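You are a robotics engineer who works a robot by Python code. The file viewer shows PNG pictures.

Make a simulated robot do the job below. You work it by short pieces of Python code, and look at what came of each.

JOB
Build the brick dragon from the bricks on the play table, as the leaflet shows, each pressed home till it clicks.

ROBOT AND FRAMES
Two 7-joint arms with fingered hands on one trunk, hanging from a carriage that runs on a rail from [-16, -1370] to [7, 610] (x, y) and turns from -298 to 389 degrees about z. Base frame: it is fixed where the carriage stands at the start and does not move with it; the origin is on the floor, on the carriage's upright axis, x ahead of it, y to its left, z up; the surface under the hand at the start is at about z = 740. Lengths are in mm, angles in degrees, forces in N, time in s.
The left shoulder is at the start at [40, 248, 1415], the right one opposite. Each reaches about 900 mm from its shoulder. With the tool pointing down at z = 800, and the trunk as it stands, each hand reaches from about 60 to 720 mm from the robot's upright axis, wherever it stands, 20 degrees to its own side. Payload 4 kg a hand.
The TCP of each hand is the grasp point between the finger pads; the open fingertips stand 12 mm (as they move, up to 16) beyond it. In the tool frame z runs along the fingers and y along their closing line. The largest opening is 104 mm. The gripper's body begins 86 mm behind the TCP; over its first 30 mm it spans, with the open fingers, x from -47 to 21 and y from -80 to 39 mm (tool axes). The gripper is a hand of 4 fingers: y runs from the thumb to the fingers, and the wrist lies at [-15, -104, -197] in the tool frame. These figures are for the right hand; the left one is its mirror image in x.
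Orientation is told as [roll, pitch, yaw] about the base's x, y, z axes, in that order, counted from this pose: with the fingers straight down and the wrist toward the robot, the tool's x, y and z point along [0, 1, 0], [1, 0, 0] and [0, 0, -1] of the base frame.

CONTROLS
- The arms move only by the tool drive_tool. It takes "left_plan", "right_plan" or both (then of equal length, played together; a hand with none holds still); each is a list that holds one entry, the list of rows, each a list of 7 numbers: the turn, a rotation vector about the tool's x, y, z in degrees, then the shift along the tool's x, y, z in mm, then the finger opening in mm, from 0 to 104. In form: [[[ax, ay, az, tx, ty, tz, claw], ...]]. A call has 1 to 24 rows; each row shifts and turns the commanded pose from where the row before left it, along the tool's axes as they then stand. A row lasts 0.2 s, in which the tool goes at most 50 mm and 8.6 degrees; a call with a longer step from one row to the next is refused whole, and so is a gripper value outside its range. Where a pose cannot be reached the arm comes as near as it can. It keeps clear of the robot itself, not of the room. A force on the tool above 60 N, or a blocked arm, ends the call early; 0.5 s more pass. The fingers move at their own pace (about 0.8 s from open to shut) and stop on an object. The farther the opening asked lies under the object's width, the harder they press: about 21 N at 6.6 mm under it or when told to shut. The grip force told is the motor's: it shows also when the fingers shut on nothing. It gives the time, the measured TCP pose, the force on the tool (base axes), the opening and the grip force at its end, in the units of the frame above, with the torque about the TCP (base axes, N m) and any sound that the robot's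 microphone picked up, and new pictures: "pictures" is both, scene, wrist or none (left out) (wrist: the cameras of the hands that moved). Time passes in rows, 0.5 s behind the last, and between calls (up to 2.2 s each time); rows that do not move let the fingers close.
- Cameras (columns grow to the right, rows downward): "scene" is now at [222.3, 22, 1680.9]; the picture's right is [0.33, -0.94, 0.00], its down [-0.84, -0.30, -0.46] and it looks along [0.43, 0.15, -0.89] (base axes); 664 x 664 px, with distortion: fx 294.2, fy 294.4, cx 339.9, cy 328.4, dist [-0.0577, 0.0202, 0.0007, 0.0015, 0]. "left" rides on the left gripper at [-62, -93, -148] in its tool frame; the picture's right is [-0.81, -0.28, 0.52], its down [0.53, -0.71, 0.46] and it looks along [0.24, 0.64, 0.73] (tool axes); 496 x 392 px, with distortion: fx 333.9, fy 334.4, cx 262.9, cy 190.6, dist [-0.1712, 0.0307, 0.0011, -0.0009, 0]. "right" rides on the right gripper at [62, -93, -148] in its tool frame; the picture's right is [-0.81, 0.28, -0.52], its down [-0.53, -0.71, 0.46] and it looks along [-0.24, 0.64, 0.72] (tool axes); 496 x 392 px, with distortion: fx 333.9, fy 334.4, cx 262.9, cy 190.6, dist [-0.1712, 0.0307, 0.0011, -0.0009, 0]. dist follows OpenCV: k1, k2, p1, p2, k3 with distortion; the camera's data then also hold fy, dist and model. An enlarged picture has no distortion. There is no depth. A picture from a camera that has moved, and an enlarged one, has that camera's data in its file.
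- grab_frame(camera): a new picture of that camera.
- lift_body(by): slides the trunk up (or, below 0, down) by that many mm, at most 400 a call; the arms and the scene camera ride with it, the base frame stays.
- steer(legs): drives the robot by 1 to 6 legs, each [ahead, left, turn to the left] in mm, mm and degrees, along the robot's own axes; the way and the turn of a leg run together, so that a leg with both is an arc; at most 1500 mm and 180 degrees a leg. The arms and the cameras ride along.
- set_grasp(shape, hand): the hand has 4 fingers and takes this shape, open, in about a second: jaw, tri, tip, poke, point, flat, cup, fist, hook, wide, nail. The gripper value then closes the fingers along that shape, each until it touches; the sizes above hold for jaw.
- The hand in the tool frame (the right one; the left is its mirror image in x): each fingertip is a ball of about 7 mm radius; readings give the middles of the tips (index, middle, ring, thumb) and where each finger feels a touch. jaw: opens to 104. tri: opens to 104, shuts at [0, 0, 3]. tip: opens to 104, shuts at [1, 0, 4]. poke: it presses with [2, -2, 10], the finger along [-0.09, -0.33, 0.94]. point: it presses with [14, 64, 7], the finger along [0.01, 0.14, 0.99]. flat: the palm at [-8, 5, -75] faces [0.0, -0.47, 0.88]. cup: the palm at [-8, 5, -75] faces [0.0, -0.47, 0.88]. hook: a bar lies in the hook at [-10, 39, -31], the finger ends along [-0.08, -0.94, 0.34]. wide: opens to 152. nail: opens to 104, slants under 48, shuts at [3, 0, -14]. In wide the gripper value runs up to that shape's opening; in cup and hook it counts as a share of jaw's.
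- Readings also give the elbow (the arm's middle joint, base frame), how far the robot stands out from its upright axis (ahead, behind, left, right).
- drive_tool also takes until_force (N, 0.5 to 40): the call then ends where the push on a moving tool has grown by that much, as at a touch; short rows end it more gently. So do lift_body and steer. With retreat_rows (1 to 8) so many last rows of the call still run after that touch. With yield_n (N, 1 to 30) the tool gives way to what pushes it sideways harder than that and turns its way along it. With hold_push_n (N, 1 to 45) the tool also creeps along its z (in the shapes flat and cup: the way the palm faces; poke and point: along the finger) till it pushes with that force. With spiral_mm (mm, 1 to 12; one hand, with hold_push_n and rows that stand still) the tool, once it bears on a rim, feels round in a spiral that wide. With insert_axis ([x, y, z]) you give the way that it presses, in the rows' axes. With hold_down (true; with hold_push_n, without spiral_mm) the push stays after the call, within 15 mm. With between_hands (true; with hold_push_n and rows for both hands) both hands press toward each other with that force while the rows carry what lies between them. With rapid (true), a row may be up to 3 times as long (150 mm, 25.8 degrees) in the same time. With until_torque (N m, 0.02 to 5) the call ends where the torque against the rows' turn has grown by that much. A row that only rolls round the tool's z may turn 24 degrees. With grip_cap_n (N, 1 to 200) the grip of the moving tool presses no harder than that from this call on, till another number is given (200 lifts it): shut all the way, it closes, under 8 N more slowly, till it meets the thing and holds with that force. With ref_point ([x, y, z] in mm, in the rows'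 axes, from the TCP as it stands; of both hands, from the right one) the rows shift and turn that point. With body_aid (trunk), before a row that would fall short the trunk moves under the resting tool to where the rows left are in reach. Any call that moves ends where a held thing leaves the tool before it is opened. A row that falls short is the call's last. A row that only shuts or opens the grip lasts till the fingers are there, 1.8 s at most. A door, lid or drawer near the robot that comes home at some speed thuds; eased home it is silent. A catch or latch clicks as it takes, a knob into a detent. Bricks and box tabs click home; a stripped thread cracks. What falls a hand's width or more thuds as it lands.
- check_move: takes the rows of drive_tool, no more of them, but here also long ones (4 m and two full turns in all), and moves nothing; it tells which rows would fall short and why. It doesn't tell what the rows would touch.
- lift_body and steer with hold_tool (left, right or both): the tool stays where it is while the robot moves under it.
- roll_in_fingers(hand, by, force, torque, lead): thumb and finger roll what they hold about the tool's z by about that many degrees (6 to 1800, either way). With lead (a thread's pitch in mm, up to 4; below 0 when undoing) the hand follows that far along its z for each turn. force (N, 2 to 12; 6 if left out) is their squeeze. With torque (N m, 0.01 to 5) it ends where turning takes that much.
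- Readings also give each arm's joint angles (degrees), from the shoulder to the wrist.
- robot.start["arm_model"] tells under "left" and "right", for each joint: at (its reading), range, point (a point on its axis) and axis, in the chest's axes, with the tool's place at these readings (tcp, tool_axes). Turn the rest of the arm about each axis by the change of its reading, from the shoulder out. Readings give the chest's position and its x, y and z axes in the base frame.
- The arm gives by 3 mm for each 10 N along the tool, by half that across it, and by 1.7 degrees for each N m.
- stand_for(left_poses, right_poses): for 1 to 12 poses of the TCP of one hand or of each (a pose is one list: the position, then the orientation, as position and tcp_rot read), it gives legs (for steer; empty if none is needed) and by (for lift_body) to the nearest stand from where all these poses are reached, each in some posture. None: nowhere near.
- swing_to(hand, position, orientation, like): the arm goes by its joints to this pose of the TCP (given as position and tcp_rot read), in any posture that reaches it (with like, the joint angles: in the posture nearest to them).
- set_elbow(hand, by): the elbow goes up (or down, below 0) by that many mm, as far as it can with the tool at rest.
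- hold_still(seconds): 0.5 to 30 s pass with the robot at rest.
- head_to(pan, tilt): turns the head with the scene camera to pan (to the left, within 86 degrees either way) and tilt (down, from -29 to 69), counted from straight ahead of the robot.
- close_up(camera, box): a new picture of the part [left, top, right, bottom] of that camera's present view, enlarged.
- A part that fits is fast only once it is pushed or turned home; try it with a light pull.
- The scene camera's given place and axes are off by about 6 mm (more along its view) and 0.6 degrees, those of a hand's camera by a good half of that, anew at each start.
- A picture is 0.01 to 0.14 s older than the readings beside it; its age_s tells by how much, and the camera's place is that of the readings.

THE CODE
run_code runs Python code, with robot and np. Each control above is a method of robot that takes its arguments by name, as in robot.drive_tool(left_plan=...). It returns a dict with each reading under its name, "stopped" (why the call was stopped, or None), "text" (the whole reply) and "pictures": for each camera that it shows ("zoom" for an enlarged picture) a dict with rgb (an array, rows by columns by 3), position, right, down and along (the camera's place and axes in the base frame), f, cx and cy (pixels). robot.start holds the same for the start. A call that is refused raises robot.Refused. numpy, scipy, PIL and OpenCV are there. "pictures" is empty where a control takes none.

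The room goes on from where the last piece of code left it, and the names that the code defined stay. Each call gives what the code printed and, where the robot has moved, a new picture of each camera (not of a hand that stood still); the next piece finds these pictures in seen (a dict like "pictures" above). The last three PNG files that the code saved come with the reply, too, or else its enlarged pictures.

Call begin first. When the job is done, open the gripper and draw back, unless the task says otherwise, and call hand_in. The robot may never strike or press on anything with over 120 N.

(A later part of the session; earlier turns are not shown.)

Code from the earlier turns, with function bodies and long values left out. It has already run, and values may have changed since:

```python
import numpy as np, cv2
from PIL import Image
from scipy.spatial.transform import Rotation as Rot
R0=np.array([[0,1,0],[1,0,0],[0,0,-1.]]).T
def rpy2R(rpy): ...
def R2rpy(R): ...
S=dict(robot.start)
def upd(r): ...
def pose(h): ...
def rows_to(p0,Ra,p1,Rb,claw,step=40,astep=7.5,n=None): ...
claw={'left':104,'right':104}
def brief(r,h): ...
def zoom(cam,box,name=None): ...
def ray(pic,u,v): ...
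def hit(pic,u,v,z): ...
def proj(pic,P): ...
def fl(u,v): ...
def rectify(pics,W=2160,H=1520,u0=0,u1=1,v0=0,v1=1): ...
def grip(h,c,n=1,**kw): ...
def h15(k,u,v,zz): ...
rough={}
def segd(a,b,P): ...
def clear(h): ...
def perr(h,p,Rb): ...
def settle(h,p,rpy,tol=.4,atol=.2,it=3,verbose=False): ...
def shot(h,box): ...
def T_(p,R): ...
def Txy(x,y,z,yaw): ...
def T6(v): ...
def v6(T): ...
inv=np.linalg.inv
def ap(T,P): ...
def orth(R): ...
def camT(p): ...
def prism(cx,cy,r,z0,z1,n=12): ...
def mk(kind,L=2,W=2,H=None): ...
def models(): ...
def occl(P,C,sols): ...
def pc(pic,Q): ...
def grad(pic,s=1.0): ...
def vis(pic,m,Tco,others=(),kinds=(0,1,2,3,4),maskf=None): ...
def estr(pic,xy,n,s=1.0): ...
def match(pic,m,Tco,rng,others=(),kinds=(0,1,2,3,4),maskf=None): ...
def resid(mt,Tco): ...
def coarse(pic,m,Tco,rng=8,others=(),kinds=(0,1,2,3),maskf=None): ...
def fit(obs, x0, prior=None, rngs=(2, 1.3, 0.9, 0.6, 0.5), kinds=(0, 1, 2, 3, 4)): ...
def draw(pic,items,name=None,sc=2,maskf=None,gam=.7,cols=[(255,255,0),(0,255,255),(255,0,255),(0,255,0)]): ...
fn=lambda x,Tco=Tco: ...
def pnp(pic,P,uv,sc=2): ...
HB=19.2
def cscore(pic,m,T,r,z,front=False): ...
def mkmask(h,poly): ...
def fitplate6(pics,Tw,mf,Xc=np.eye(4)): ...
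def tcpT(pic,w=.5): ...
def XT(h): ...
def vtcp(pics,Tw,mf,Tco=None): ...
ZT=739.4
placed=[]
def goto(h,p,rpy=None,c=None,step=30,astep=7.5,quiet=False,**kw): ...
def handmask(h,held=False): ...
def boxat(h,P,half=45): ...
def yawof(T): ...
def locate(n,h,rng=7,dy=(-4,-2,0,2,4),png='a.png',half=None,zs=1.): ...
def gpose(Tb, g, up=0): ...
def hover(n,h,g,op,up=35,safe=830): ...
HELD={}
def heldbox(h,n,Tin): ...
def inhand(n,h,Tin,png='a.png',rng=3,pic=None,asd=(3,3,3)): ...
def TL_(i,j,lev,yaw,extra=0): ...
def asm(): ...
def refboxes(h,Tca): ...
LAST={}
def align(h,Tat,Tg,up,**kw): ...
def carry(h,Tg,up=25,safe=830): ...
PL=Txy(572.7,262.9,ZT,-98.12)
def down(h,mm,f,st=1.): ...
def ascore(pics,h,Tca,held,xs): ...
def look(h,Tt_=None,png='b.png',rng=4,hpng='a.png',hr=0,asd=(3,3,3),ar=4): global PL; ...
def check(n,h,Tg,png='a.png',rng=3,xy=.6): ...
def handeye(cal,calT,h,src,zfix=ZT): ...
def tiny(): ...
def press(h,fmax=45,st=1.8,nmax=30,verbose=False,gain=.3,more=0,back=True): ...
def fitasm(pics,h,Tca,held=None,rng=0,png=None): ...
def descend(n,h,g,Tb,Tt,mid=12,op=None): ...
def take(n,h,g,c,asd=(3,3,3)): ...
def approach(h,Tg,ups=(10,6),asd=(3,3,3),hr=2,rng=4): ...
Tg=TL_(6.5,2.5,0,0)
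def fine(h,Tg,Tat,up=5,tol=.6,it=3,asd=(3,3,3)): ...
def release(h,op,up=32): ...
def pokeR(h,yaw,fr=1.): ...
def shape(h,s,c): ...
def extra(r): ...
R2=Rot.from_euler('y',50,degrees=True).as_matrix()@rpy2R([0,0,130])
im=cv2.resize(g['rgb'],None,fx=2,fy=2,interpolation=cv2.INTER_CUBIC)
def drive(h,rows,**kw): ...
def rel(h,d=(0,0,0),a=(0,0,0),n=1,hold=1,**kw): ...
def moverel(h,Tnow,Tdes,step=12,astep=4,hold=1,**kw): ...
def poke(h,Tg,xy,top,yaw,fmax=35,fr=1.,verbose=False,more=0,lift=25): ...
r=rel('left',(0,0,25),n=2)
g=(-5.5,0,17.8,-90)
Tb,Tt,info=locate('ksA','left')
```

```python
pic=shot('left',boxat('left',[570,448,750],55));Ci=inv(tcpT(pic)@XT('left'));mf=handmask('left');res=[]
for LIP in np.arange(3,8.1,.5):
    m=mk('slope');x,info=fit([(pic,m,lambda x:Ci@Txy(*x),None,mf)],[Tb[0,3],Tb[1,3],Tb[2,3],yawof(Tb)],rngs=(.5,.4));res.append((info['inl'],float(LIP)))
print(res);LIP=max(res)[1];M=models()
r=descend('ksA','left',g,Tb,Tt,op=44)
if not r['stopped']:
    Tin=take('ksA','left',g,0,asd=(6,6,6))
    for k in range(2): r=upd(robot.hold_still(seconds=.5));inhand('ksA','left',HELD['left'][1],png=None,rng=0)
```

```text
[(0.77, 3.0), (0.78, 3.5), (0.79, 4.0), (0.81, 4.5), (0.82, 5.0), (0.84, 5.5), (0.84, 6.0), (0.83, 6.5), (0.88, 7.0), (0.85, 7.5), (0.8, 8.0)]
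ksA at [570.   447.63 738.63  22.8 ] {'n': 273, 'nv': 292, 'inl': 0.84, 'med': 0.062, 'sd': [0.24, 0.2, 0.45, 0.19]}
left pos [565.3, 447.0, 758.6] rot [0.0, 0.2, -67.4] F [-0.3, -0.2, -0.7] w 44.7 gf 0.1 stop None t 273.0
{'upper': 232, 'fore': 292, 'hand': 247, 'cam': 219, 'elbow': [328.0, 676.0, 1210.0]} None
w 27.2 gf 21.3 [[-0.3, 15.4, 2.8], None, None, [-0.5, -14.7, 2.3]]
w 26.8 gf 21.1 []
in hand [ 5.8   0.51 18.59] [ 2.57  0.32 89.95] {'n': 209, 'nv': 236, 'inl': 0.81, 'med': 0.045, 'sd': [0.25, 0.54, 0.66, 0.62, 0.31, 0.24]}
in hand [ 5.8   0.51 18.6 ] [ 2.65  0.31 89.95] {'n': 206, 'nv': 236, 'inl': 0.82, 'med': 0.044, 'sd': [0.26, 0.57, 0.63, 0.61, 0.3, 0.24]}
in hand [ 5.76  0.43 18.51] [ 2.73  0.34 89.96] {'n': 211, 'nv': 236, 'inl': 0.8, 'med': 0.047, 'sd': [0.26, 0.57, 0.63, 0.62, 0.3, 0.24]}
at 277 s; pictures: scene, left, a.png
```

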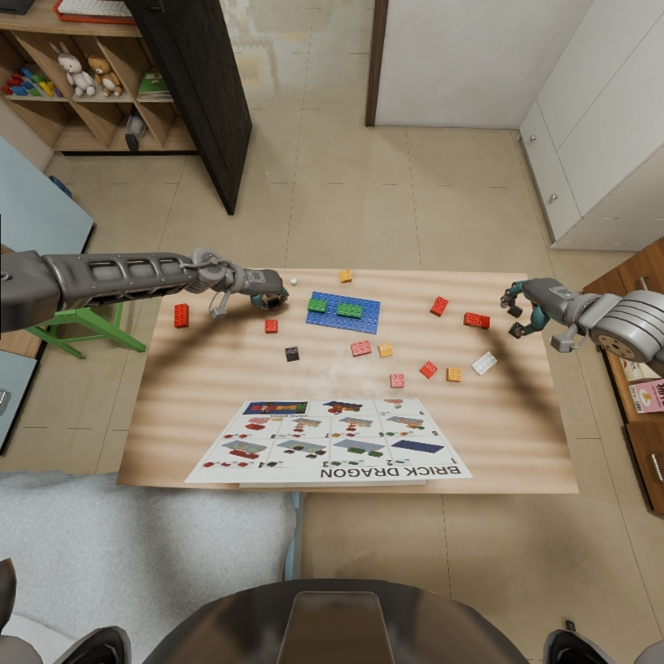

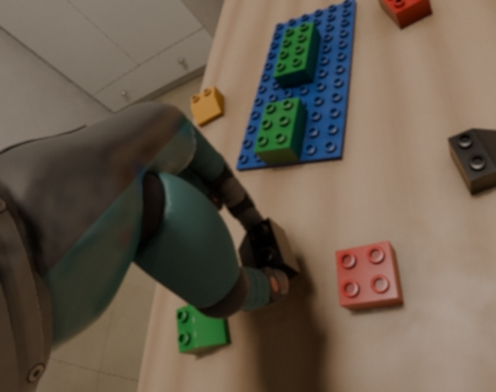

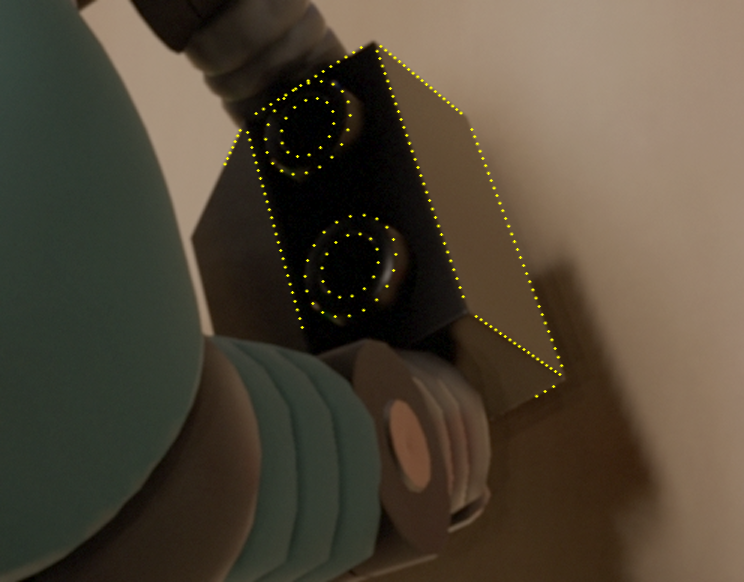

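```python
def approach(h,Tg,off=(0,0),asd=(3,3,3),hr=0,rng=4,ups=((27,2.),(11,1.3),(6.5,.3))):
    Tat=look(h,Tg,hr=hr,png=None,hpng=None,asd=asd,rng=rng);off=np.array(off,float)
    if not off.any(): ups=((11,0),(6.5,0))
    for k,(up,o) in enumerate(ups):
        assert LAST['ok']
        r=align(h,Tat,Txy(*(off*o),0,0)@Tg,up,hold=2,step=8);last=k==len(ups)-1
        Tat=look(h,Tg,png='b.png' if last else None,hpng='a.png' if last else None,rng=2.4,ar=1.5,asd=asd)
    return Tat
def fine(h,Tg,Tat,up=5.5,tol=.7,it=2,asd=(3,3,3)):
    for k in range(it):
        E=LAST['E'];assert LAST['ok']
        if np.hypot(E[0],E[1])<tol and abs(E[5])<1.5 and E[2]<up+2: break
        r=align(h,Tat,Tg,min(up,max(E[2],4.5)),hold=1);Tat=look(h,Tg,png=None,hpng=None,rng=1.8,ar=1.5,asd=asd)
    return Tat
def unload(h):
    for k in range(6):
        F=np.array(S[h+'_wrist_force'])
        if F[2]<2.: break
        r=rel(h,(0,0,F[2]/2.6),n=max(1,int(F[2]/10)),hold=1)
        if extra(r): print(extra(r))
    print('unloaded',S[h+'_wrist_force'])
Tg=TL_(.5,4.5,0,90)
carry('left',Tg,up=34,safe=810)
Tat=approach('left',Tg,off=(0,1));Tat=fine('left',Tg,Tat)
```

```text
left at [600.8, 342.6, 799.4] [0.0, -2.7, -99.5] {'upper': 206, 'fore': 265, 'hand': 287, 'cam': 308, 'elbow': [359.0, 583.0, 1163.0]}
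in hand [ 6.26  1.38 19.81] [ 3.5   0.53 90.51] {'n': 207, 'nv': 239, 'inl': 0.74, 'med': 0.069, 'sd': [0.3, 0.69, 0.74, 0.66, 0.32, 0.26]}
plate [562.   263.84 739.39] [ -0.07  -0.32 -99.81] inl 0.69 3593 [0.07, 0.02, 0.07]
   brick vs target [-0.94  0.75 33.15  1.13  0.49  0.78]
in hand [ 6.04  0.89 19.04] [ 1.89  0.41 89.27] {'n': 211, 'nv': 236, 'inl': 0.76, 'med': 0.07, 'sd': [0.27, 0.6, 0.64, 0.64, 0.31, 0.26]}
plate [561.33 263.63 739.82] [ -0.09  -0.29 -99.86] inl 0.69 3607 [0.07, 0.02, 0.07]
   brick vs target [ 1.5   0.92 27.01 -1.91 -0.44 -0.89]
in hand [ 6.01  1.17 19.33] [ 1.72  0.68 89.18] {'n': 192, 'nv': 236, 'inl': 0.7, 'med': 0.072, 'sd': [0.34, 0.64, 0.71, 0.66, 0.4, 0.29]}
plate [562.32 263.09 739.79] [ -0.08  -0.35 -99.83] inl 0.7 3363 [0.07, 0.02, 0.07]
   brick vs target [ 0.88 -1.71  9.32 -0.28  0.06 -0.47]
in hand [ 5.6   0.93 18.92] [ 1.47  1.21 88.95] {'n': 193, 'nv': 234, 'inl': 0.67, 'med': 0.088, 'sd': [0.35, 0.65, 0.72, 0.7, 0.39, 0.3]}
plate [562.25 263.97 739.26] [ -0.06  -0.35 -99.87] inl 0.7 3346 [0.07, 0.02, 0.07]
   brick vs target [ 0.97  1.17  6.42 -0.04  0.67 -0.22]
in hand [ 5.99  1.17 19.33] [ 1.9   0.64 89.13] {'n': 189, 'nv': 236, 'inl': 0.67, 'med': 0.077, 'sd': [0.39, 0.66, 0.74, 0.65, 0.42, 0.3]}
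plate [561.75 264.63 738.97] [ -0.08  -0.3  -99.82] inl 0.7 3255 [0.07, 0.02, 0.07]
   brick vs target [ 0.85  0.2   5.01  0.51 -0.39  0.5 ]
in hand [ 6.3   1.39 19.68] [ 2.24  0.2  89.07] {'n': 196, 'nv': 237, 'inl': 0.67, 'med': 0.082, 'sd': [0.36, 0.66, 0.73, 0.63, 0.4, 0.28]}
plate [562.47 264.02 738.66] [ -0.14  -0.27 -99.87] inl 0.7 3226 [0.07, 0.02, 0.07]
   brick vs target [ 0.78  0.17  5.36  0.43 -0.38 -0.35]
at 285 s; pictures: scene, left, a.png, b.png
```

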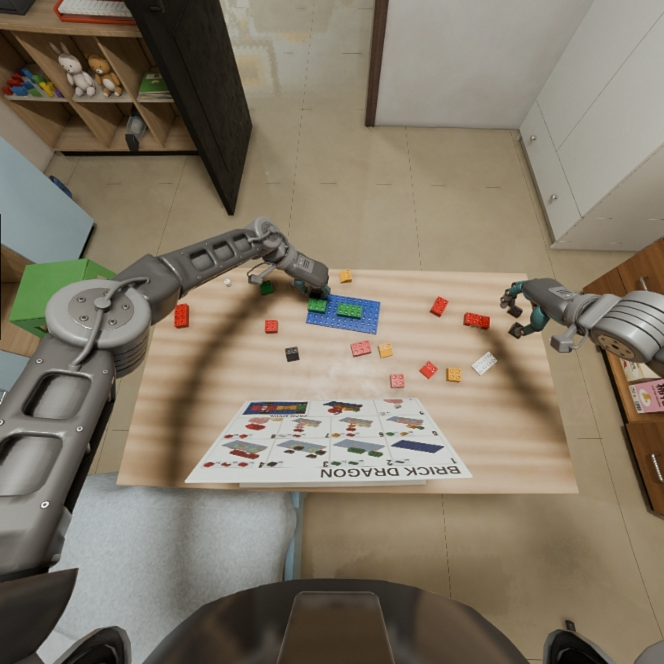

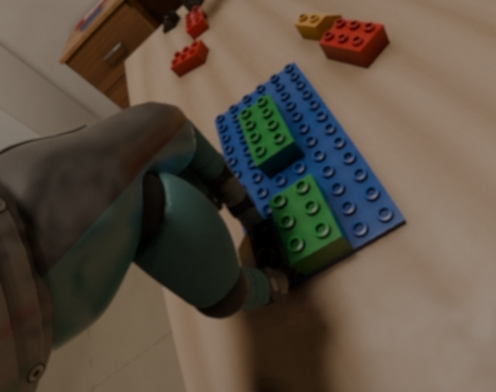

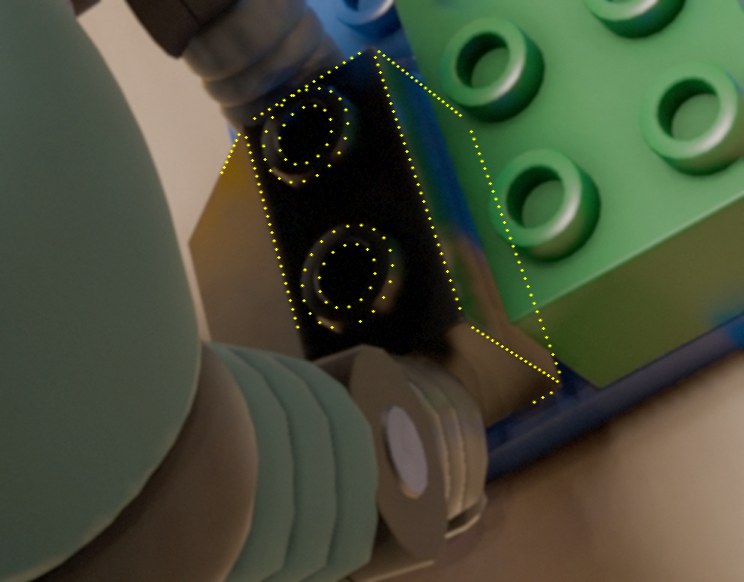

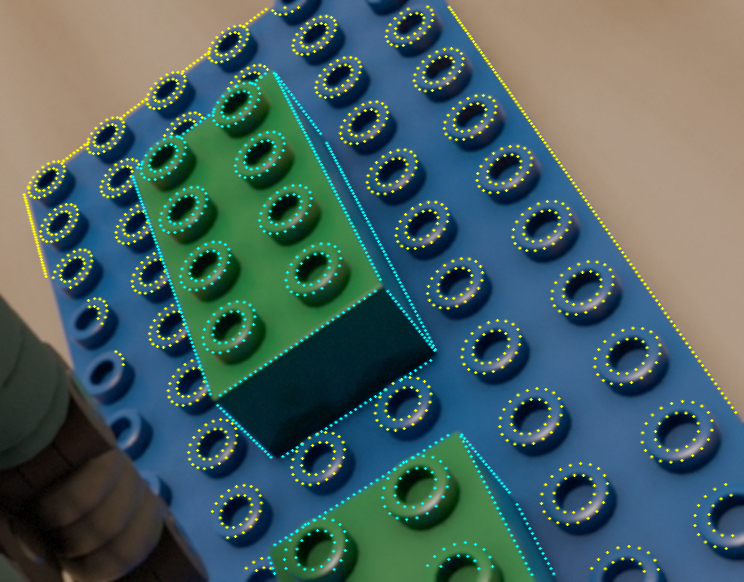

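```python
def inhand(n,h,Tin,png='a.png',rng=3,pic=None,asd=(3,3,3),Tca=None):
    m=M[n];pic=pic or shot(h,heldbox(h,n,Tin));mf=handmask(h,True);Xi=inv(XT(h))
    oth=[] if Tca is None else [(M[k],Tca@T) for k,T in placed]
    if rng:
        T=Xi@Tin;d,s=coarse(pic,m,T,rng,oth,maskf=mf);T[:2,3]+=d;T0=XT(h)@T
    else: T0=Tin
    x,info=fit([(pic,m,lambda x:Xi@T0@T6(x),lambda x:oth,mf)],np.zeros(6),prior=lambda x:.4*x/np.r_[1.5,1.5,1.5,asd],rngs=(1.5,1.2,1,.7,.5,.4,.4))
    T=T0@T6(x);Rr=Rot.from_matrix(R0@T[:3,:3]).as_euler('xyz',degrees=True)
    LAST['ih']='hand %s %s %.2f'%(T[:3,3].round(1),Rr.round(1),info['inl']);LAST['ihq']=info['inl']
    if Tca is None: print(LAST['ih'])
    if png: draw(pic,[(m,Xi@T)]+oth,png,maskf=mf,sc=1.3,cols=[(255,255,0)]+[(0,255,255)]*30)
    HELD[h]=(n,T);return T
def look(h,Tt_=None,png='b.png',rng=4,hpng='a.png',hr=0,asd=(3,3,3),ar=4):
    global PL
    Tca=inv(T_(*pose(h))@XT(h))@PL;pics=[shot(h,b) for b in refboxes(h,Tca)];Tt=tcpT(pics[0]);Tca=inv(Tt@XT(h))@PL;held=None
    if h in HELD: n,Tin=HELD[h];held=(M[n],inv(XT(h))@Tin)
    g_=np.arange(-rng,rng+.01,.6);xs=np.array([(x,y,a) for x in g_ for y in g_ for a in np.arange(-ar,ar+.01,.5)])
    x=xs[ascore(pics,h,Tca,held,xs).argmax()];Tca=Tca@Txy(x[0],x[1],0,x[2])
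    Tca,info=fitasm(pics,h,Tca,held,0,png=png);W=Tt@XT(h)@Tca
    s='plate %s %.1f %.2f'%(W[:3,3].round(1),yawof(W),info['inl'])
    if info['inl']>.48: PL=Txy(W[0,3],W[1,3],ZT,yawof(W))
    else: s+=' POOR FIT'
    Tat=inv(Tca)@inv(XT(h))
    LAST.update(Tat=Tat,W=W,pics=pics,Tca=Tca,ok=info['inl']>.48)
    if held:
        Tin=inhand(n,h,Tin,png=hpng,rng=hr,asd=asd,Tca=Tca);s+=' | '+LAST['ih']
        if Tt_ is not None: LAST['E']=v6(inv(Tt_)@Tat@Tin);s+=' | vs seat %s'%LAST['E'].round(1)
    print(s);return Tat
def seat(h,Tg,fmax=14,travel=12):
    r=rel(h,(0,0,-6),n=6,hold=0,until_force=3);clk='click' in r['text']
    Tat=look(h,Tg,png=None,hpng=None,rng=3);E=LAST['E']
    if not(LAST['ok'] and E[2]<4.6 and np.hypot(E[0],E[1])<1.5): print('NOT ON STUDS');return None
    clk=press(h,fmax,st=1.5,nmax=int(travel/1.5),back=False) or clk
    unload(h);Tat=look(h,Tg,png=None,hpng='a.png',rng=4,hr=3);return int(clk)
clk=seat('left',Tg);print(clk)
```

```text
plate [561.5 264.4 739.6] -99.5 0.69 | hand [ 5.9  1.3 19.6] [ 2.2  1.2 88.9] 0.73 | vs seat [ 0.8  1.3  2.5  0.4  0.6 -0.8]
NOT ON STUDS
None
at 286 s; pictures: scene, left, 545_zoom.png, 546_zoom.png, 547_zoom.png
```

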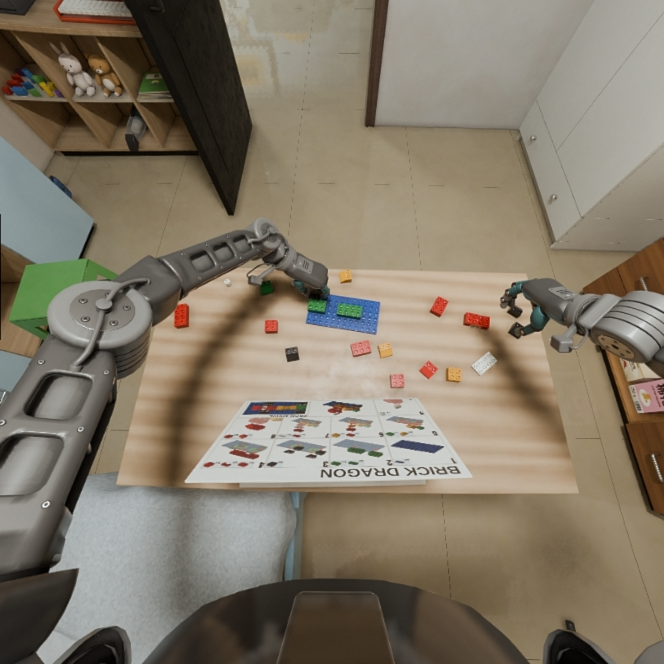

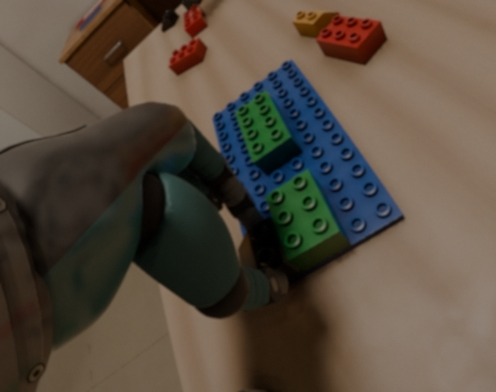

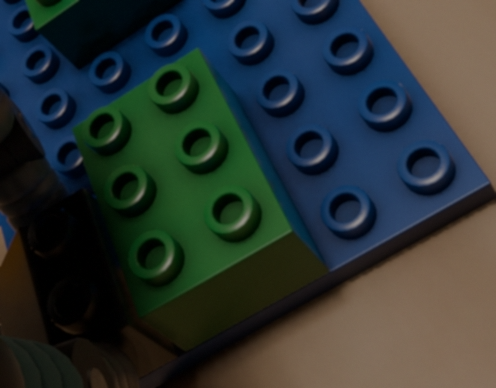

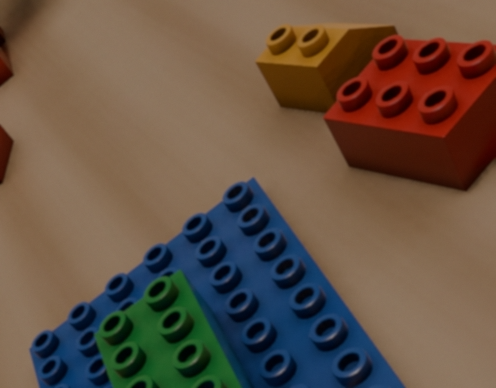

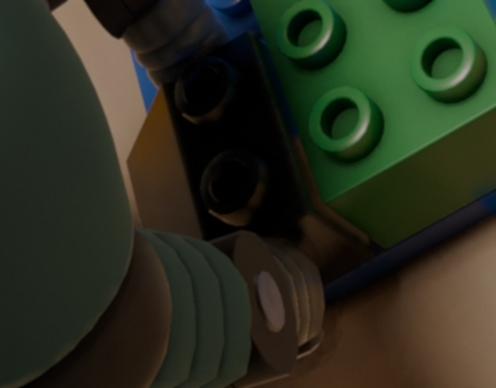

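```python
def onray(Tg,zz):
    E=LAST['E'][:3];C=(inv(Tg)@inv(LAST['Tca']))[:3,3];d=E+[0,0,15]-C;d/=d[2]
    return min((np.hypot(*(E+d*(z_-E[2]))[:2]) for z_ in zz))
def seat(h,Tg,fmax=14,travel=12,touch=True):
    clk=False
    if touch:
        r=rel(h,(0,0,-6),n=6,hold=0,until_force=3);clk='click' in r['text']
        Tat=look(h,Tg,png=None,hpng=None,rng=3);E=LAST['E']
        if not(LAST['ok'] and E[2]<5.2 and onray(Tg,(2,2.5,3,3.5,4))<1.3): print('NOT ON STUDS');tiny();return None
    clk=press(h,fmax,st=1.5,nmax=int(travel/1.5),back=False) or clk
    unload(h);Tat=look(h,Tg,png=None,hpng='a.png',rng=4,hr=3);return int(clk)
print(onray(Tg,(2,2.5,3,3.5,4)))
clk=seat('left',Tg,touch=False,fmax=15);print(clk)
```

```text
1.4286338641152427
press [3.5, 6.0, 9.5, 10.5, 14.7, 15.5] F [-2.7  1.  15.5] moved [-1.68  0.72 -9.  ] [[0.3, 15.8, 3.1], None, None, [0.2, -15.1, 2.9]]
unloaded [0.3, 0.1, -0.1]
plate [560.3 263.9 739.3] -99.2 0.69 | hand [ 5.9  1.3 19.3] [ 2.   1.7 88.3] 0.73 | vs seat [ 0.4  0.7  2.5  0.1  0.9 -1.7]
0
at 291 s; pictures: scene, a.png
```

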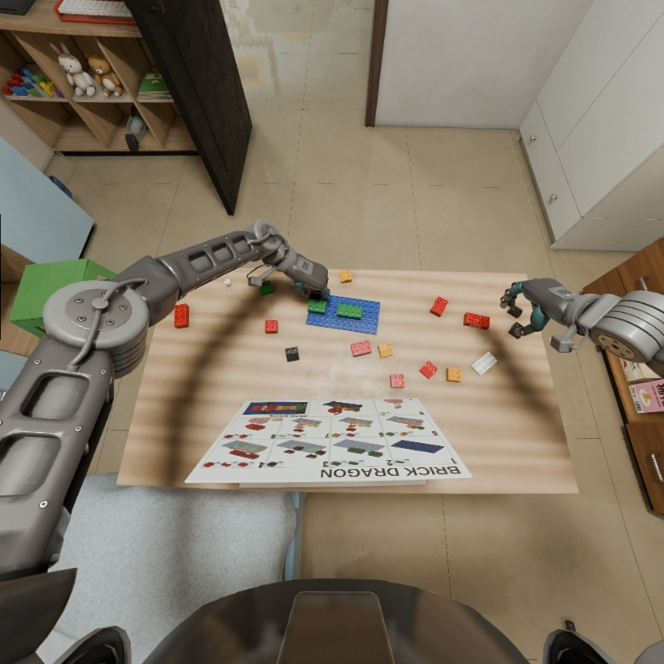

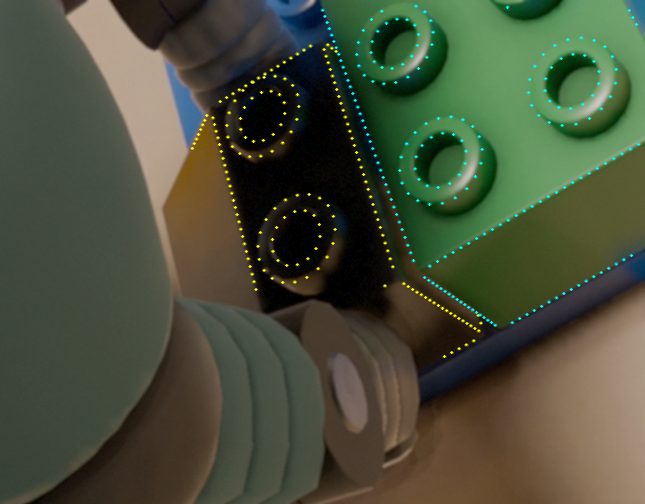

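```python
def spiral(h,f=22,s=2):
    p,R=pose(h);ax=R.T@np.array([0,0,-1.])
    r=drive(h,[[0,0,0,0,0,0,claw[h]]]*3,hold_push_n=f,spiral_mm=s,insert_axis=[float(a) for a in ax]);brief(r,h);print(extra(r));return r
print(S['left_position']);r=spiral('left')
unload('left');Tat=look('left',Tg,png=None,hpng='a.png',rng=5,hr=3)
```

```text
[599.7, 342.3, 768.2]
left pos [601.6, 341.5, 762.9] rot [0.9, -2.3, -99.2] F [-0.7, 1.3, 5.0] w 27.0 gf 20.6 stop stopped in row 3 (left hand): it sank and bears again, or is held from two sides; the commanded pose is now the measured one t 295.3
['the left tool went since the first touch: [1.0, -1.4, -4.7]', 'heard: click', 'stopped in row 3 (left hand): it sank and bears again, or is held from two sides; the commanded pose is now the measured one']
unloaded [0.0, -0.7, 0.2]
plate [560.6 263.7 739.6] -99.6 0.69 | hand [ 5.7  1.3 18.4] [ 2.7  0.6 89.6] 0.72 | vs seat [ 1.  -0.7 -1.4  0.9 -0.3  0.1]
at 296 s; pictures: scene, left, a.png
```

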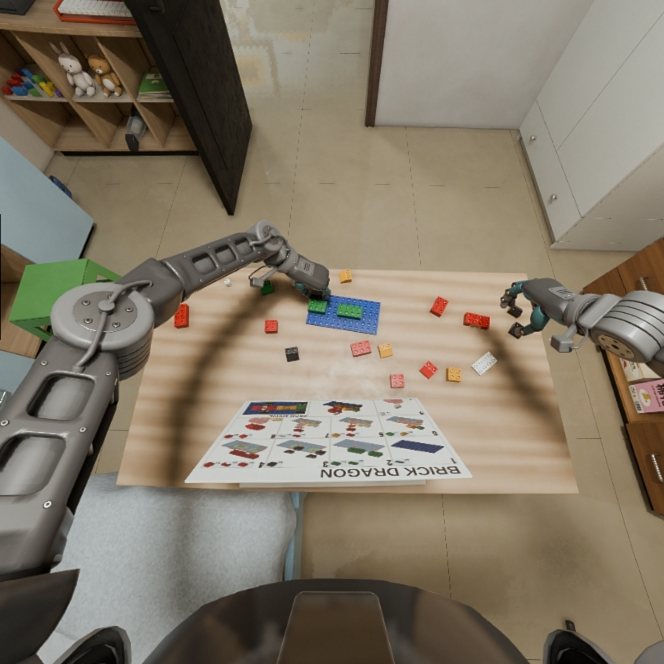

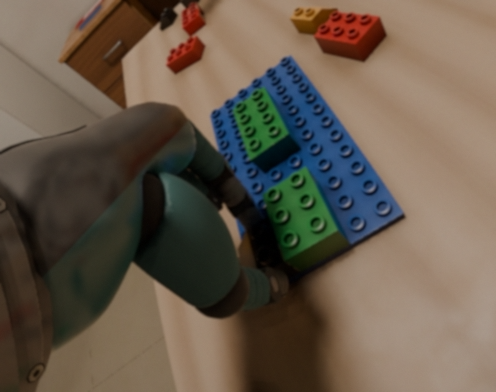

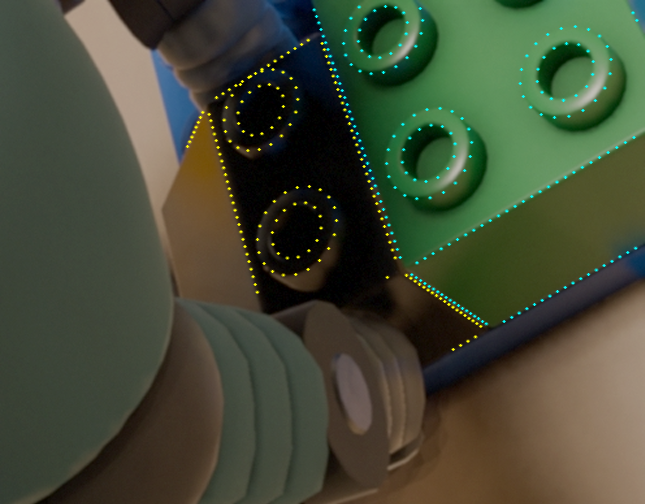

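```python
def check(n,h,Tg,png='c.png',rng=3,xy=.6):
    Tat=look(h,png=None,rng=rng);Tca=LAST['Tca'];W=T_(*pose(h))@XT(h)@Tca@Tg
    pic=shot(h,boxat(h,ap(W,np.array([[0,0,10.]]))[0],55 if M[n]['L']<4 else 70));mf=handmask(h)
    oth=[(M[k],Tca@T) for k,T in placed if k!=n];T0=Tca@Tg;res=[]
    for x0 in ([0,0,0,0,0,0],[0,0,3,0,0,0],[0,0,1.5,4,0,0],[0,0,1.5,-4,0,0],[0,0,1.5,0,3,0],[0,0,1.5,0,-3,0]):
        x,info=fit([(pic,M[n],lambda x:T0@T6(x),lambda x:oth,mf)],x0,prior=lambda x:.4*x/np.array([xy,xy,5,8,8,1]),rngs=(1.2,1,.7,.5,.4,.4));res.append((info['inl']-info['med'],x,info))
    _,x,info=max(res,key=lambda a:a[0]);print(n,'vs seat',x.round(1),info['inl'])
    if png: draw(pic,[(M[n],T0)]+oth+[(M['plate'],Tca)],png,maskf=mf,sc=1.2,cols=[(255,0,255)]+[(0,255,255)]*len(oth)+[(255,255,0)])
    LAST['chk']=x
    return Tat,x
def pick(n,h,g,shp,op,op2,c=0,safe=830,asd=(5,5,5),minq=.55):
    if S[h+'_shape']!=shp: shape(h,shp,op)
    hover(n,h,g,op,safe=safe);Tb,Tt,info=locate(n,h,png='b.png');assert info['inl']>minq
    r=descend(n,h,g,Tb,Tt,op=op2);assert not r['stopped']
    return take(n,h,g,c,asd=asd)
r=release('left',44);check('ksA','left',Tg);placed.append(('ksA',Tg))
Tin=pick('ksB','left',(-5.5,0,17.8,90),'tip',48,44,safe=815)
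```

```text
released 45.7 [0.0, 1.1, -0.7] None []
[]plate [560.  263.1 739.5] -99.6 0.70
ksA vs seat [ 0.2  0.1 -0.7  0.7  0.6  0.1] 0.73
left at [444.8, 398.3, 792.3] [-0.1, 0.0, -79.3] {'upper': 248, 'fore': 234, 'hand': 136, 'cam': 145, 'elbow': [316.0, 701.0, 1251.0]}
ksB at [ 441.39  394.97  737.7  -169.68] {'n': 268, 'nv': 299, 'inl': 0.79, 'med': 0.086, 'sd': [0.15, 0.18, 0.39, 0.2]}
ksB at [ 442.89  395.52  737.69 -169.74] {'n': 263, 'nv': 306, 'inl': 0.76, 'med': 0.062, 'sd': [0.14, 0.18, 0.36, 0.2]}
left pos [447.2, 396.5, 756.9] rot [-0.1, -0.1, -79.8] F [0.0, -0.4, 0.1] w 42.2 gf 0.0 stop None t 304.7
{'upper': 240, 'fore': 218, 'hand': 129, 'cam': 130, 'elbow': [325.0, 695.0, 1223.0]} None
w 24.7 gf 21.1 [[-2.0, 15.3, 3.7], None, None, [-3.0, -15.6, 2.0]]
w 23.7 gf 21.8 []
hand [-7.7  1.8 16.6] [  0.6  -2.6 -82.7] 0.80
at 307 s; pictures: scene, left, c.png, b.png, a.png
```

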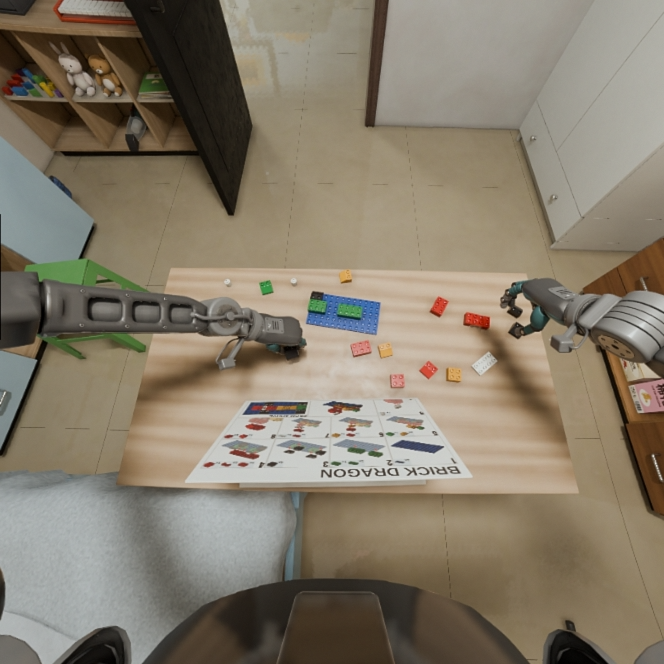

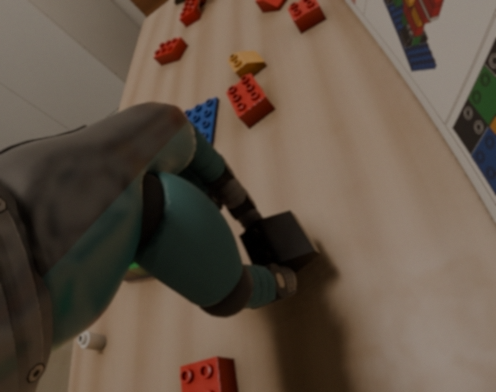

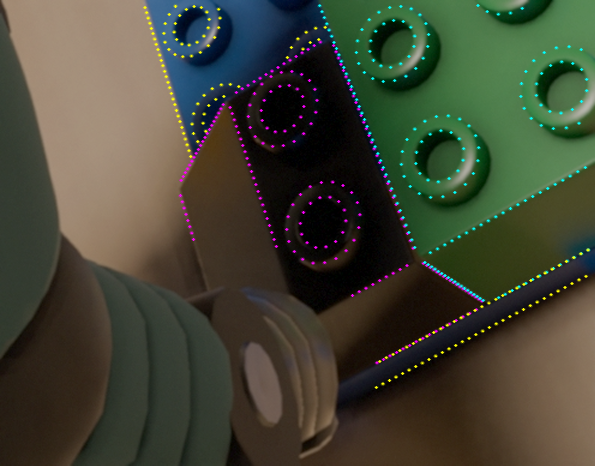

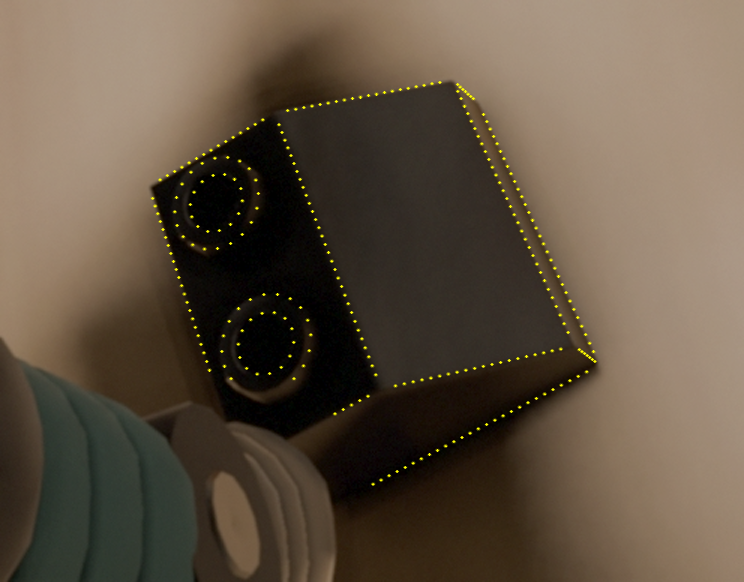

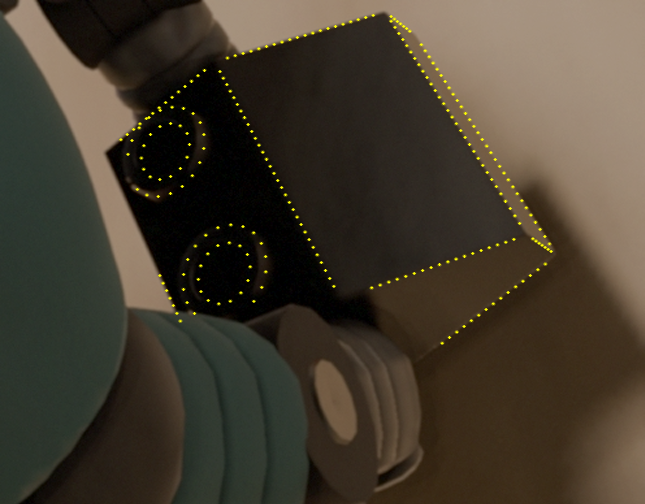

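```python
def place(h,Tg,off=(0,0),f=24,s=2.5,up=34,safe=815,asd=(3,3,3),sp=True):
    n=HELD[h][0];inhand(n,h,HELD[h][1],png=None,rng=2,asd=asd)
    carry(h,Tg,up=up,safe=safe);Tat=approach(h,Tg,off=off,hr=2,asd=asd);Tat=fine(h,Tg,Tat,asd=asd,tol=.9)
    E=LAST['E'];assert LAST['ok'] and LAST['ihq']>.45 and np.hypot(E[0],E[1])<2 and abs(E[5])<3,'not aligned'
    r=rel(h,(0,0,-6),n=6,hold=0,until_force=3);clk='click' in r['text'];print('touch',r[h+'_position'],r['stopped'] is not None,clk)
    if sp and not clk: r=spiral(h,f,s);clk='click' in r['text']
    unload(h);Tat=look(h,Tg,png=None,hpng='a.png',rng=5,hr=3,asd=asd);print('CLICK' if clk else 'no click');return clk
Tg=TL_(.5,.5,0,-90)
clk=place('left',Tg,off=(0,-1))
if clk: r=release('left',44);check('ksB','left',Tg);placed.append(('ksB',Tg))
```

```text
hand [-7.7  1.8 16.5] [  0.5  -2.7 -82.7] 0.75
left at [548.3, 348.7, 795.3] [2.4, 0.9, -107.3] {'upper': 221, 'fore': 289, 'hand': 235, 'cam': 268, 'elbow': [354.0, 620.0, 1192.0]}
plate [560.5 263.6 739.6] -99.7 0.83 | hand [-6.5  0.5 16.8] [  0.7  -2.5 -87.9] 0.51 | vs seat [ 0.7 -0.8 31.9 -0.3  0.1 -5.4]
plate [560.1 262.5 739.2] -99.7 0.78 | hand [-6.2  0.1 15.9] [ -0.4  -1.9 -90.1] 0.77 | vs seat [ 1.3 -0.  28.7 -1.1  0.7 -2.1]
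plate [559.9 263.7 739.4] -99.7 0.78 | hand [-6.2  0.2 15.6] [  0.   -1.6 -90.3] 0.80 | vs seat [ 1.4  1.5 11.8  0.4  0.6 -0.1]
plate [560.6 263.  738.7] -99.7 0.79 | hand [-6.1  0.6 16.1] [  0.4  -1.2 -90.4] 0.78 | vs seat [ 1.  -1.   6.1  0.4  0.5 -0.2]
plate [560.7 263.4 739.5] -99.6 0.73 | hand [-6.1  0.6 16. ] [  0.4  -1.3 -90.4] 0.79 | vs seat [-0.1 -0.5  5.4  0.  -0.2 -0.2]
touch [548.5, 346.2, 764.8] True False
left pos [548.9, 346.2, 763.4] rot [1.1, 0.2, -99.4] F [-0.7, -1.5, 2.6] w 24.5 gf 21.3 stop None t 332.8
['the left tool went since the first touch: [-0.7, -0.8, -0.3]']
unloaded [-0.5, -0.3, 1.0]
plate [562.4 263.  739. ] -98.8 0.80 | hand [-6.3  0.5 15.6] [  0.4  -2.4 -89.6] 0.78 | vs seat [-0.2  0.7  1.6 -0.  -1.2 -0.2]
no click
at 334 s; pictures: scene, left, b.png, a.png
```

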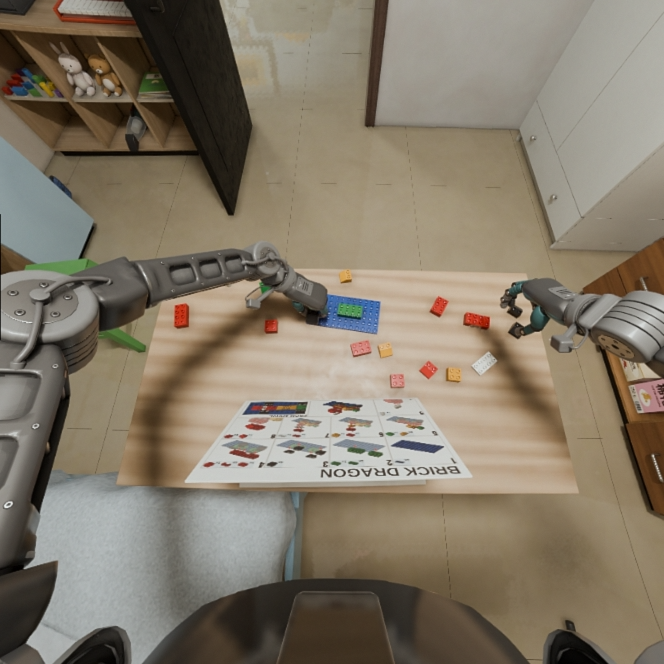

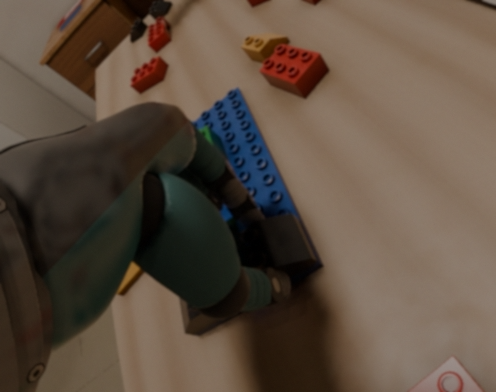

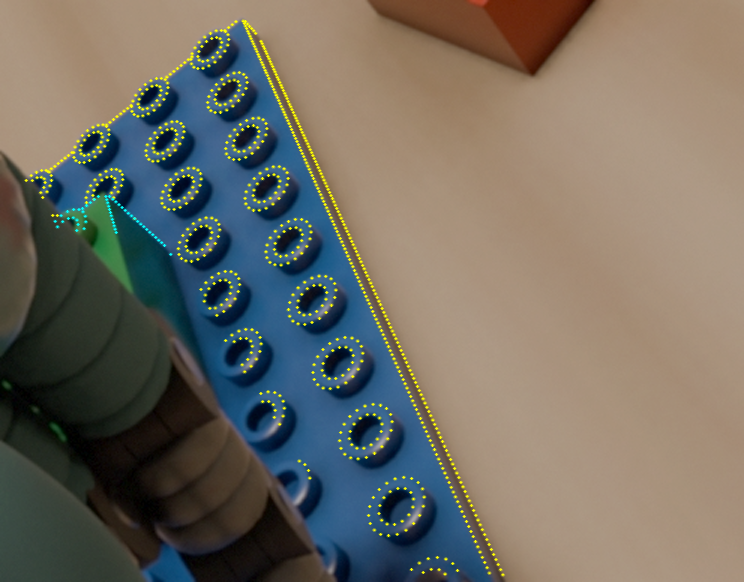

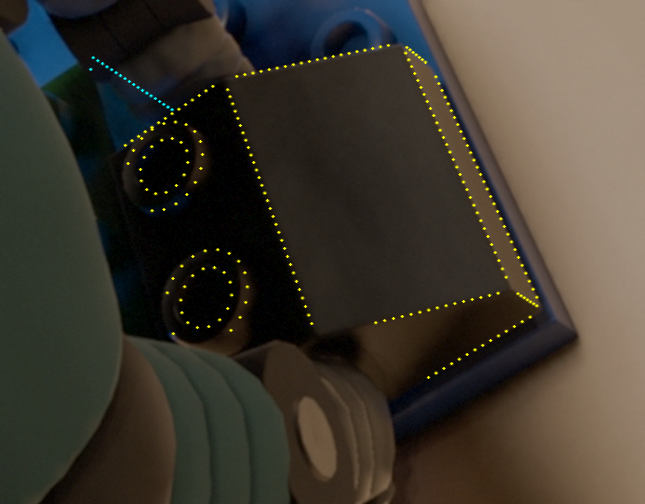

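```python
clk=press('left',22,st=1.5,nmax=12,back=False,verbose=True);unload('left')
if clk: r=release('left',44);check('ksB','left',Tg);placed.append(('ksB',Tg))
else: Tat=look('left',Tg,png=None,hpng='a.png',rng=5,hr=3)
```

```text
[549.1, 346.2, 763.3] [-0.9 -0.2  3.7] [0.03, -0.01, 0.03] [[0.0, 14.8, 4.3], None, None, [-0.7, -15.9, 2.6]] []
[549.2, 346.1, 763.1] [-1.9  1.6  6.8] [0.03, -0.04, 0.05] [[-0.5, 15.1, 3.8], None, None, [-1.0, -16.0, 3.9]] []
[549.1, 346.2, 762.9] [-1.6  1.3  8.8] [0.02, 0.01, 0.05] [[-1.0, 15.5, 4.2], None, None, [-1.2, -16.2, 2.9]] []
[548.4, 347.1, 762.8] [-2.6  0.4  9.5] [0.05, 0.02, 0.05] [[-1.2, 15.1, 3.9], None, None, [-1.0, -15.7, 3.3]] []
[548.4, 347.1, 762.5] [-1.9  0.  12.5] [0.03, -0.01, 0.03] [[-0.7, 15.7, 4.1], None, None, [-1.6, -15.6, 2.9]] []
[548.4, 347.0, 762.3] [-1.8  0.  13.9] [-0.03, 0.03, 0.01] [[-0.9, 15.7, 5.2], None, None, [-0.7, -16.4, 2.6]] []
[548.8, 345.4, 762.6] [-2.8  0.8 17.9] [-0.06, 0.01, 0.02] [[-1.2, 15.7, 4.8], None, None, [-0.8, -17.0, 3.3]] []
[548.8, 345.3, 762.5] [-3.1  1.4 20.2] [-0.11, 0.03, 0.04] [[-0.8, 16.7, 5.8], None, None, [-1.2, -16.7, 3.2]] []
[548.8, 345.0, 762.3] [-2.9  2.5 24.2] [-0.15, 0.09, 0.0] [[-1.4, 16.5, 6.1], None, None, [-1.0, -16.9, 2.7]] []
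press [3.7, 6.8, 8.8, 9.5, 12.5, 13.9, 17.9, 20.2, 24.2] F [-2.9  2.5 24.2] moved [ -3.3    0.69 -13.5 ] [[-1.4, 16.5, 6.1], None, None, [-1.0, -16.9, 2.7]]
unloaded [-0.6, -0.3, 0.4]
plate [557.4 262.6 739.1] -99.5 0.81 | hand [-6.2  0.2 15.5] [  0.9  -2.4 -90.3] 0.80 | vs seat [-0.2  0.7  0.8  0.5 -1.4 -0.3]
at 340 s; pictures: scene, left, a.png
```

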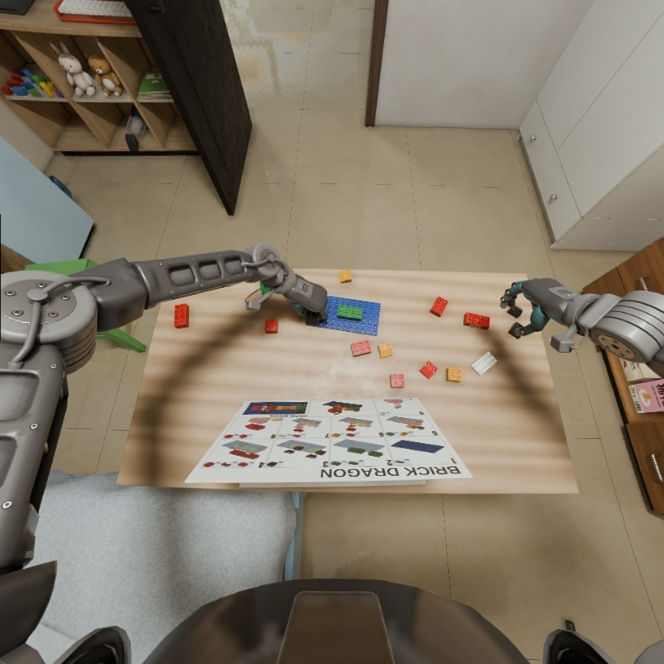

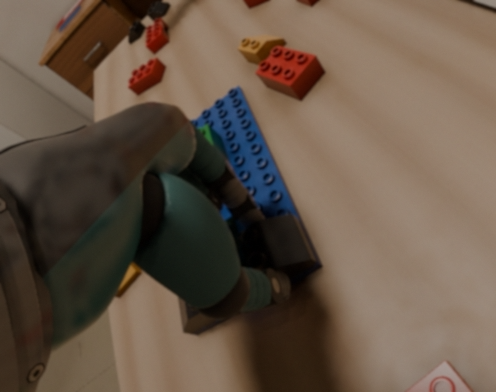

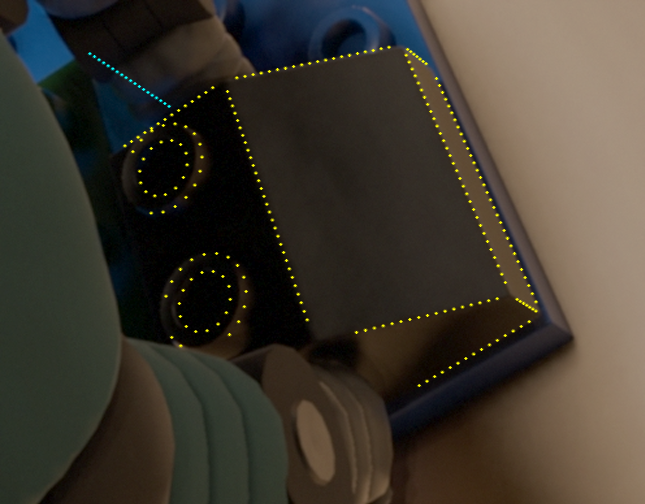

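```python
def unload(h):
    tot=LAST.pop('tot',None);k0=tot[:2]/tot[2] if tot is not None else np.zeros(2)
    for k in range(6):
        F=np.array(S[h+'_wrist_force'])
        if F[2]<2.: break
        dz=F[2]/2.3;r=rel(h,(k0[0]*dz,k0[1]*dz,dz),n=max(1,int(F[2]/10)),hold=1)
        if extra(r): print(extra(r))
r=release('left',44);check('ksB','left',Tg,png=None)
clk=poke('left',Tg,(-4.,0),HB,60,fmax=32,fr=.8,verbose=True);LAST.pop('tot')
shape('left','tip',60);r=rel('left',(0,0,10),n=1);check('ksB','left',Tg)
```

```text
released 45.3 [-0.3, 0.1, 0.3] None []
[]plate [557.9 263.  739.6] -99.5 0.70
ksB vs seat [-0.3  0.5  0.6 -0.1 -1.4  0. ] 0.81
plate [556.8 263.9 740.6] -99.4 0.57
touch [542.5, 351.1, 780.4] [[-1.4, 2.9, 11.3], None, None, None] {'upper': 226, 'fore': 209, 'hand': 209, 'cam': 160, 'elbow': [315.0, 696.0, 1180.0]}
[543.3, 351.1, 779.6] [ 0.6 -1.3  1.2] [0.02, 0.01, -0.01] [[0.2, 2.7, 8.8], None, None, None] []
[542.9, 351.2, 779.7] [-2.   0.9  6.1] [0.02, 0.02, -0.04] [[-0.3, 1.7, 10.0], None, None, None] []
[543.4, 350.9, 779.2] [-1.7 -0.2  9.3] [0.03, -0.01, -0.06] [[-1.4, 1.6, 8.8], None, None, None] []
[541.9, 350.1, 777.5] [-2.8  1.2 11.9] [-0.01, -0.04, -0.05] [[-1.0, 3.4, 9.8], None, None, None] []
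[541.4, 350.2, 777.7] [-2.6  1.9 14.6] [-0.03, -0.05, -0.04] [[-0.9, 3.1, 10.0], None, None, None] []
[541.4, 350.4, 777.7] [-4.9  1.2 16.7] [-0.04, 0.0, -0.08] [[0.4, 2.5, 9.3], None, None, None] []
[541.4, 350.4, 777.6] [-4.7  0.8 20.1] [-0.05, -0.02, -0.06] [[-0.2, 3.9, 9.9], None, None, None] []
[541.3, 350.4, 777.5] [-4.8  0.7 26.8] [-0.09, 0.01, -0.12] [[-0.1, 3.3, 9.5], None, None, None] []
[541.5, 351.8, 778.1] [-3.5  2.9 27.8] [-0.09, -0.1, -0.09] [[0.2, 4.2, 10.7], None, None, None] []
[541.0, 352.0, 777.9] [-3.4  2.1 29.3] [-0.11, -0.13, -0.09] [[0.4, 4.2, 10.6], None, None, None] ['heard: click']
press [1.2, 6.1, 9.3, 11.9, 14.6, 16.7, 20.1, 26.8, 27.8, 29.3, ['heard: click']] F [-3.4  2.1 29.3] moved [ -6.33   1.23 -18.  ] [[0.4, 4.2, 10.6], None, None, None]
[]plate [559.7 260.6 740.8] -99.7 0.57
ksB vs seat [-0.6 -0.5  0.5 -0.7  0.9  0.3] 0.82
at 362 s; pictures: scene, left, c.png
```

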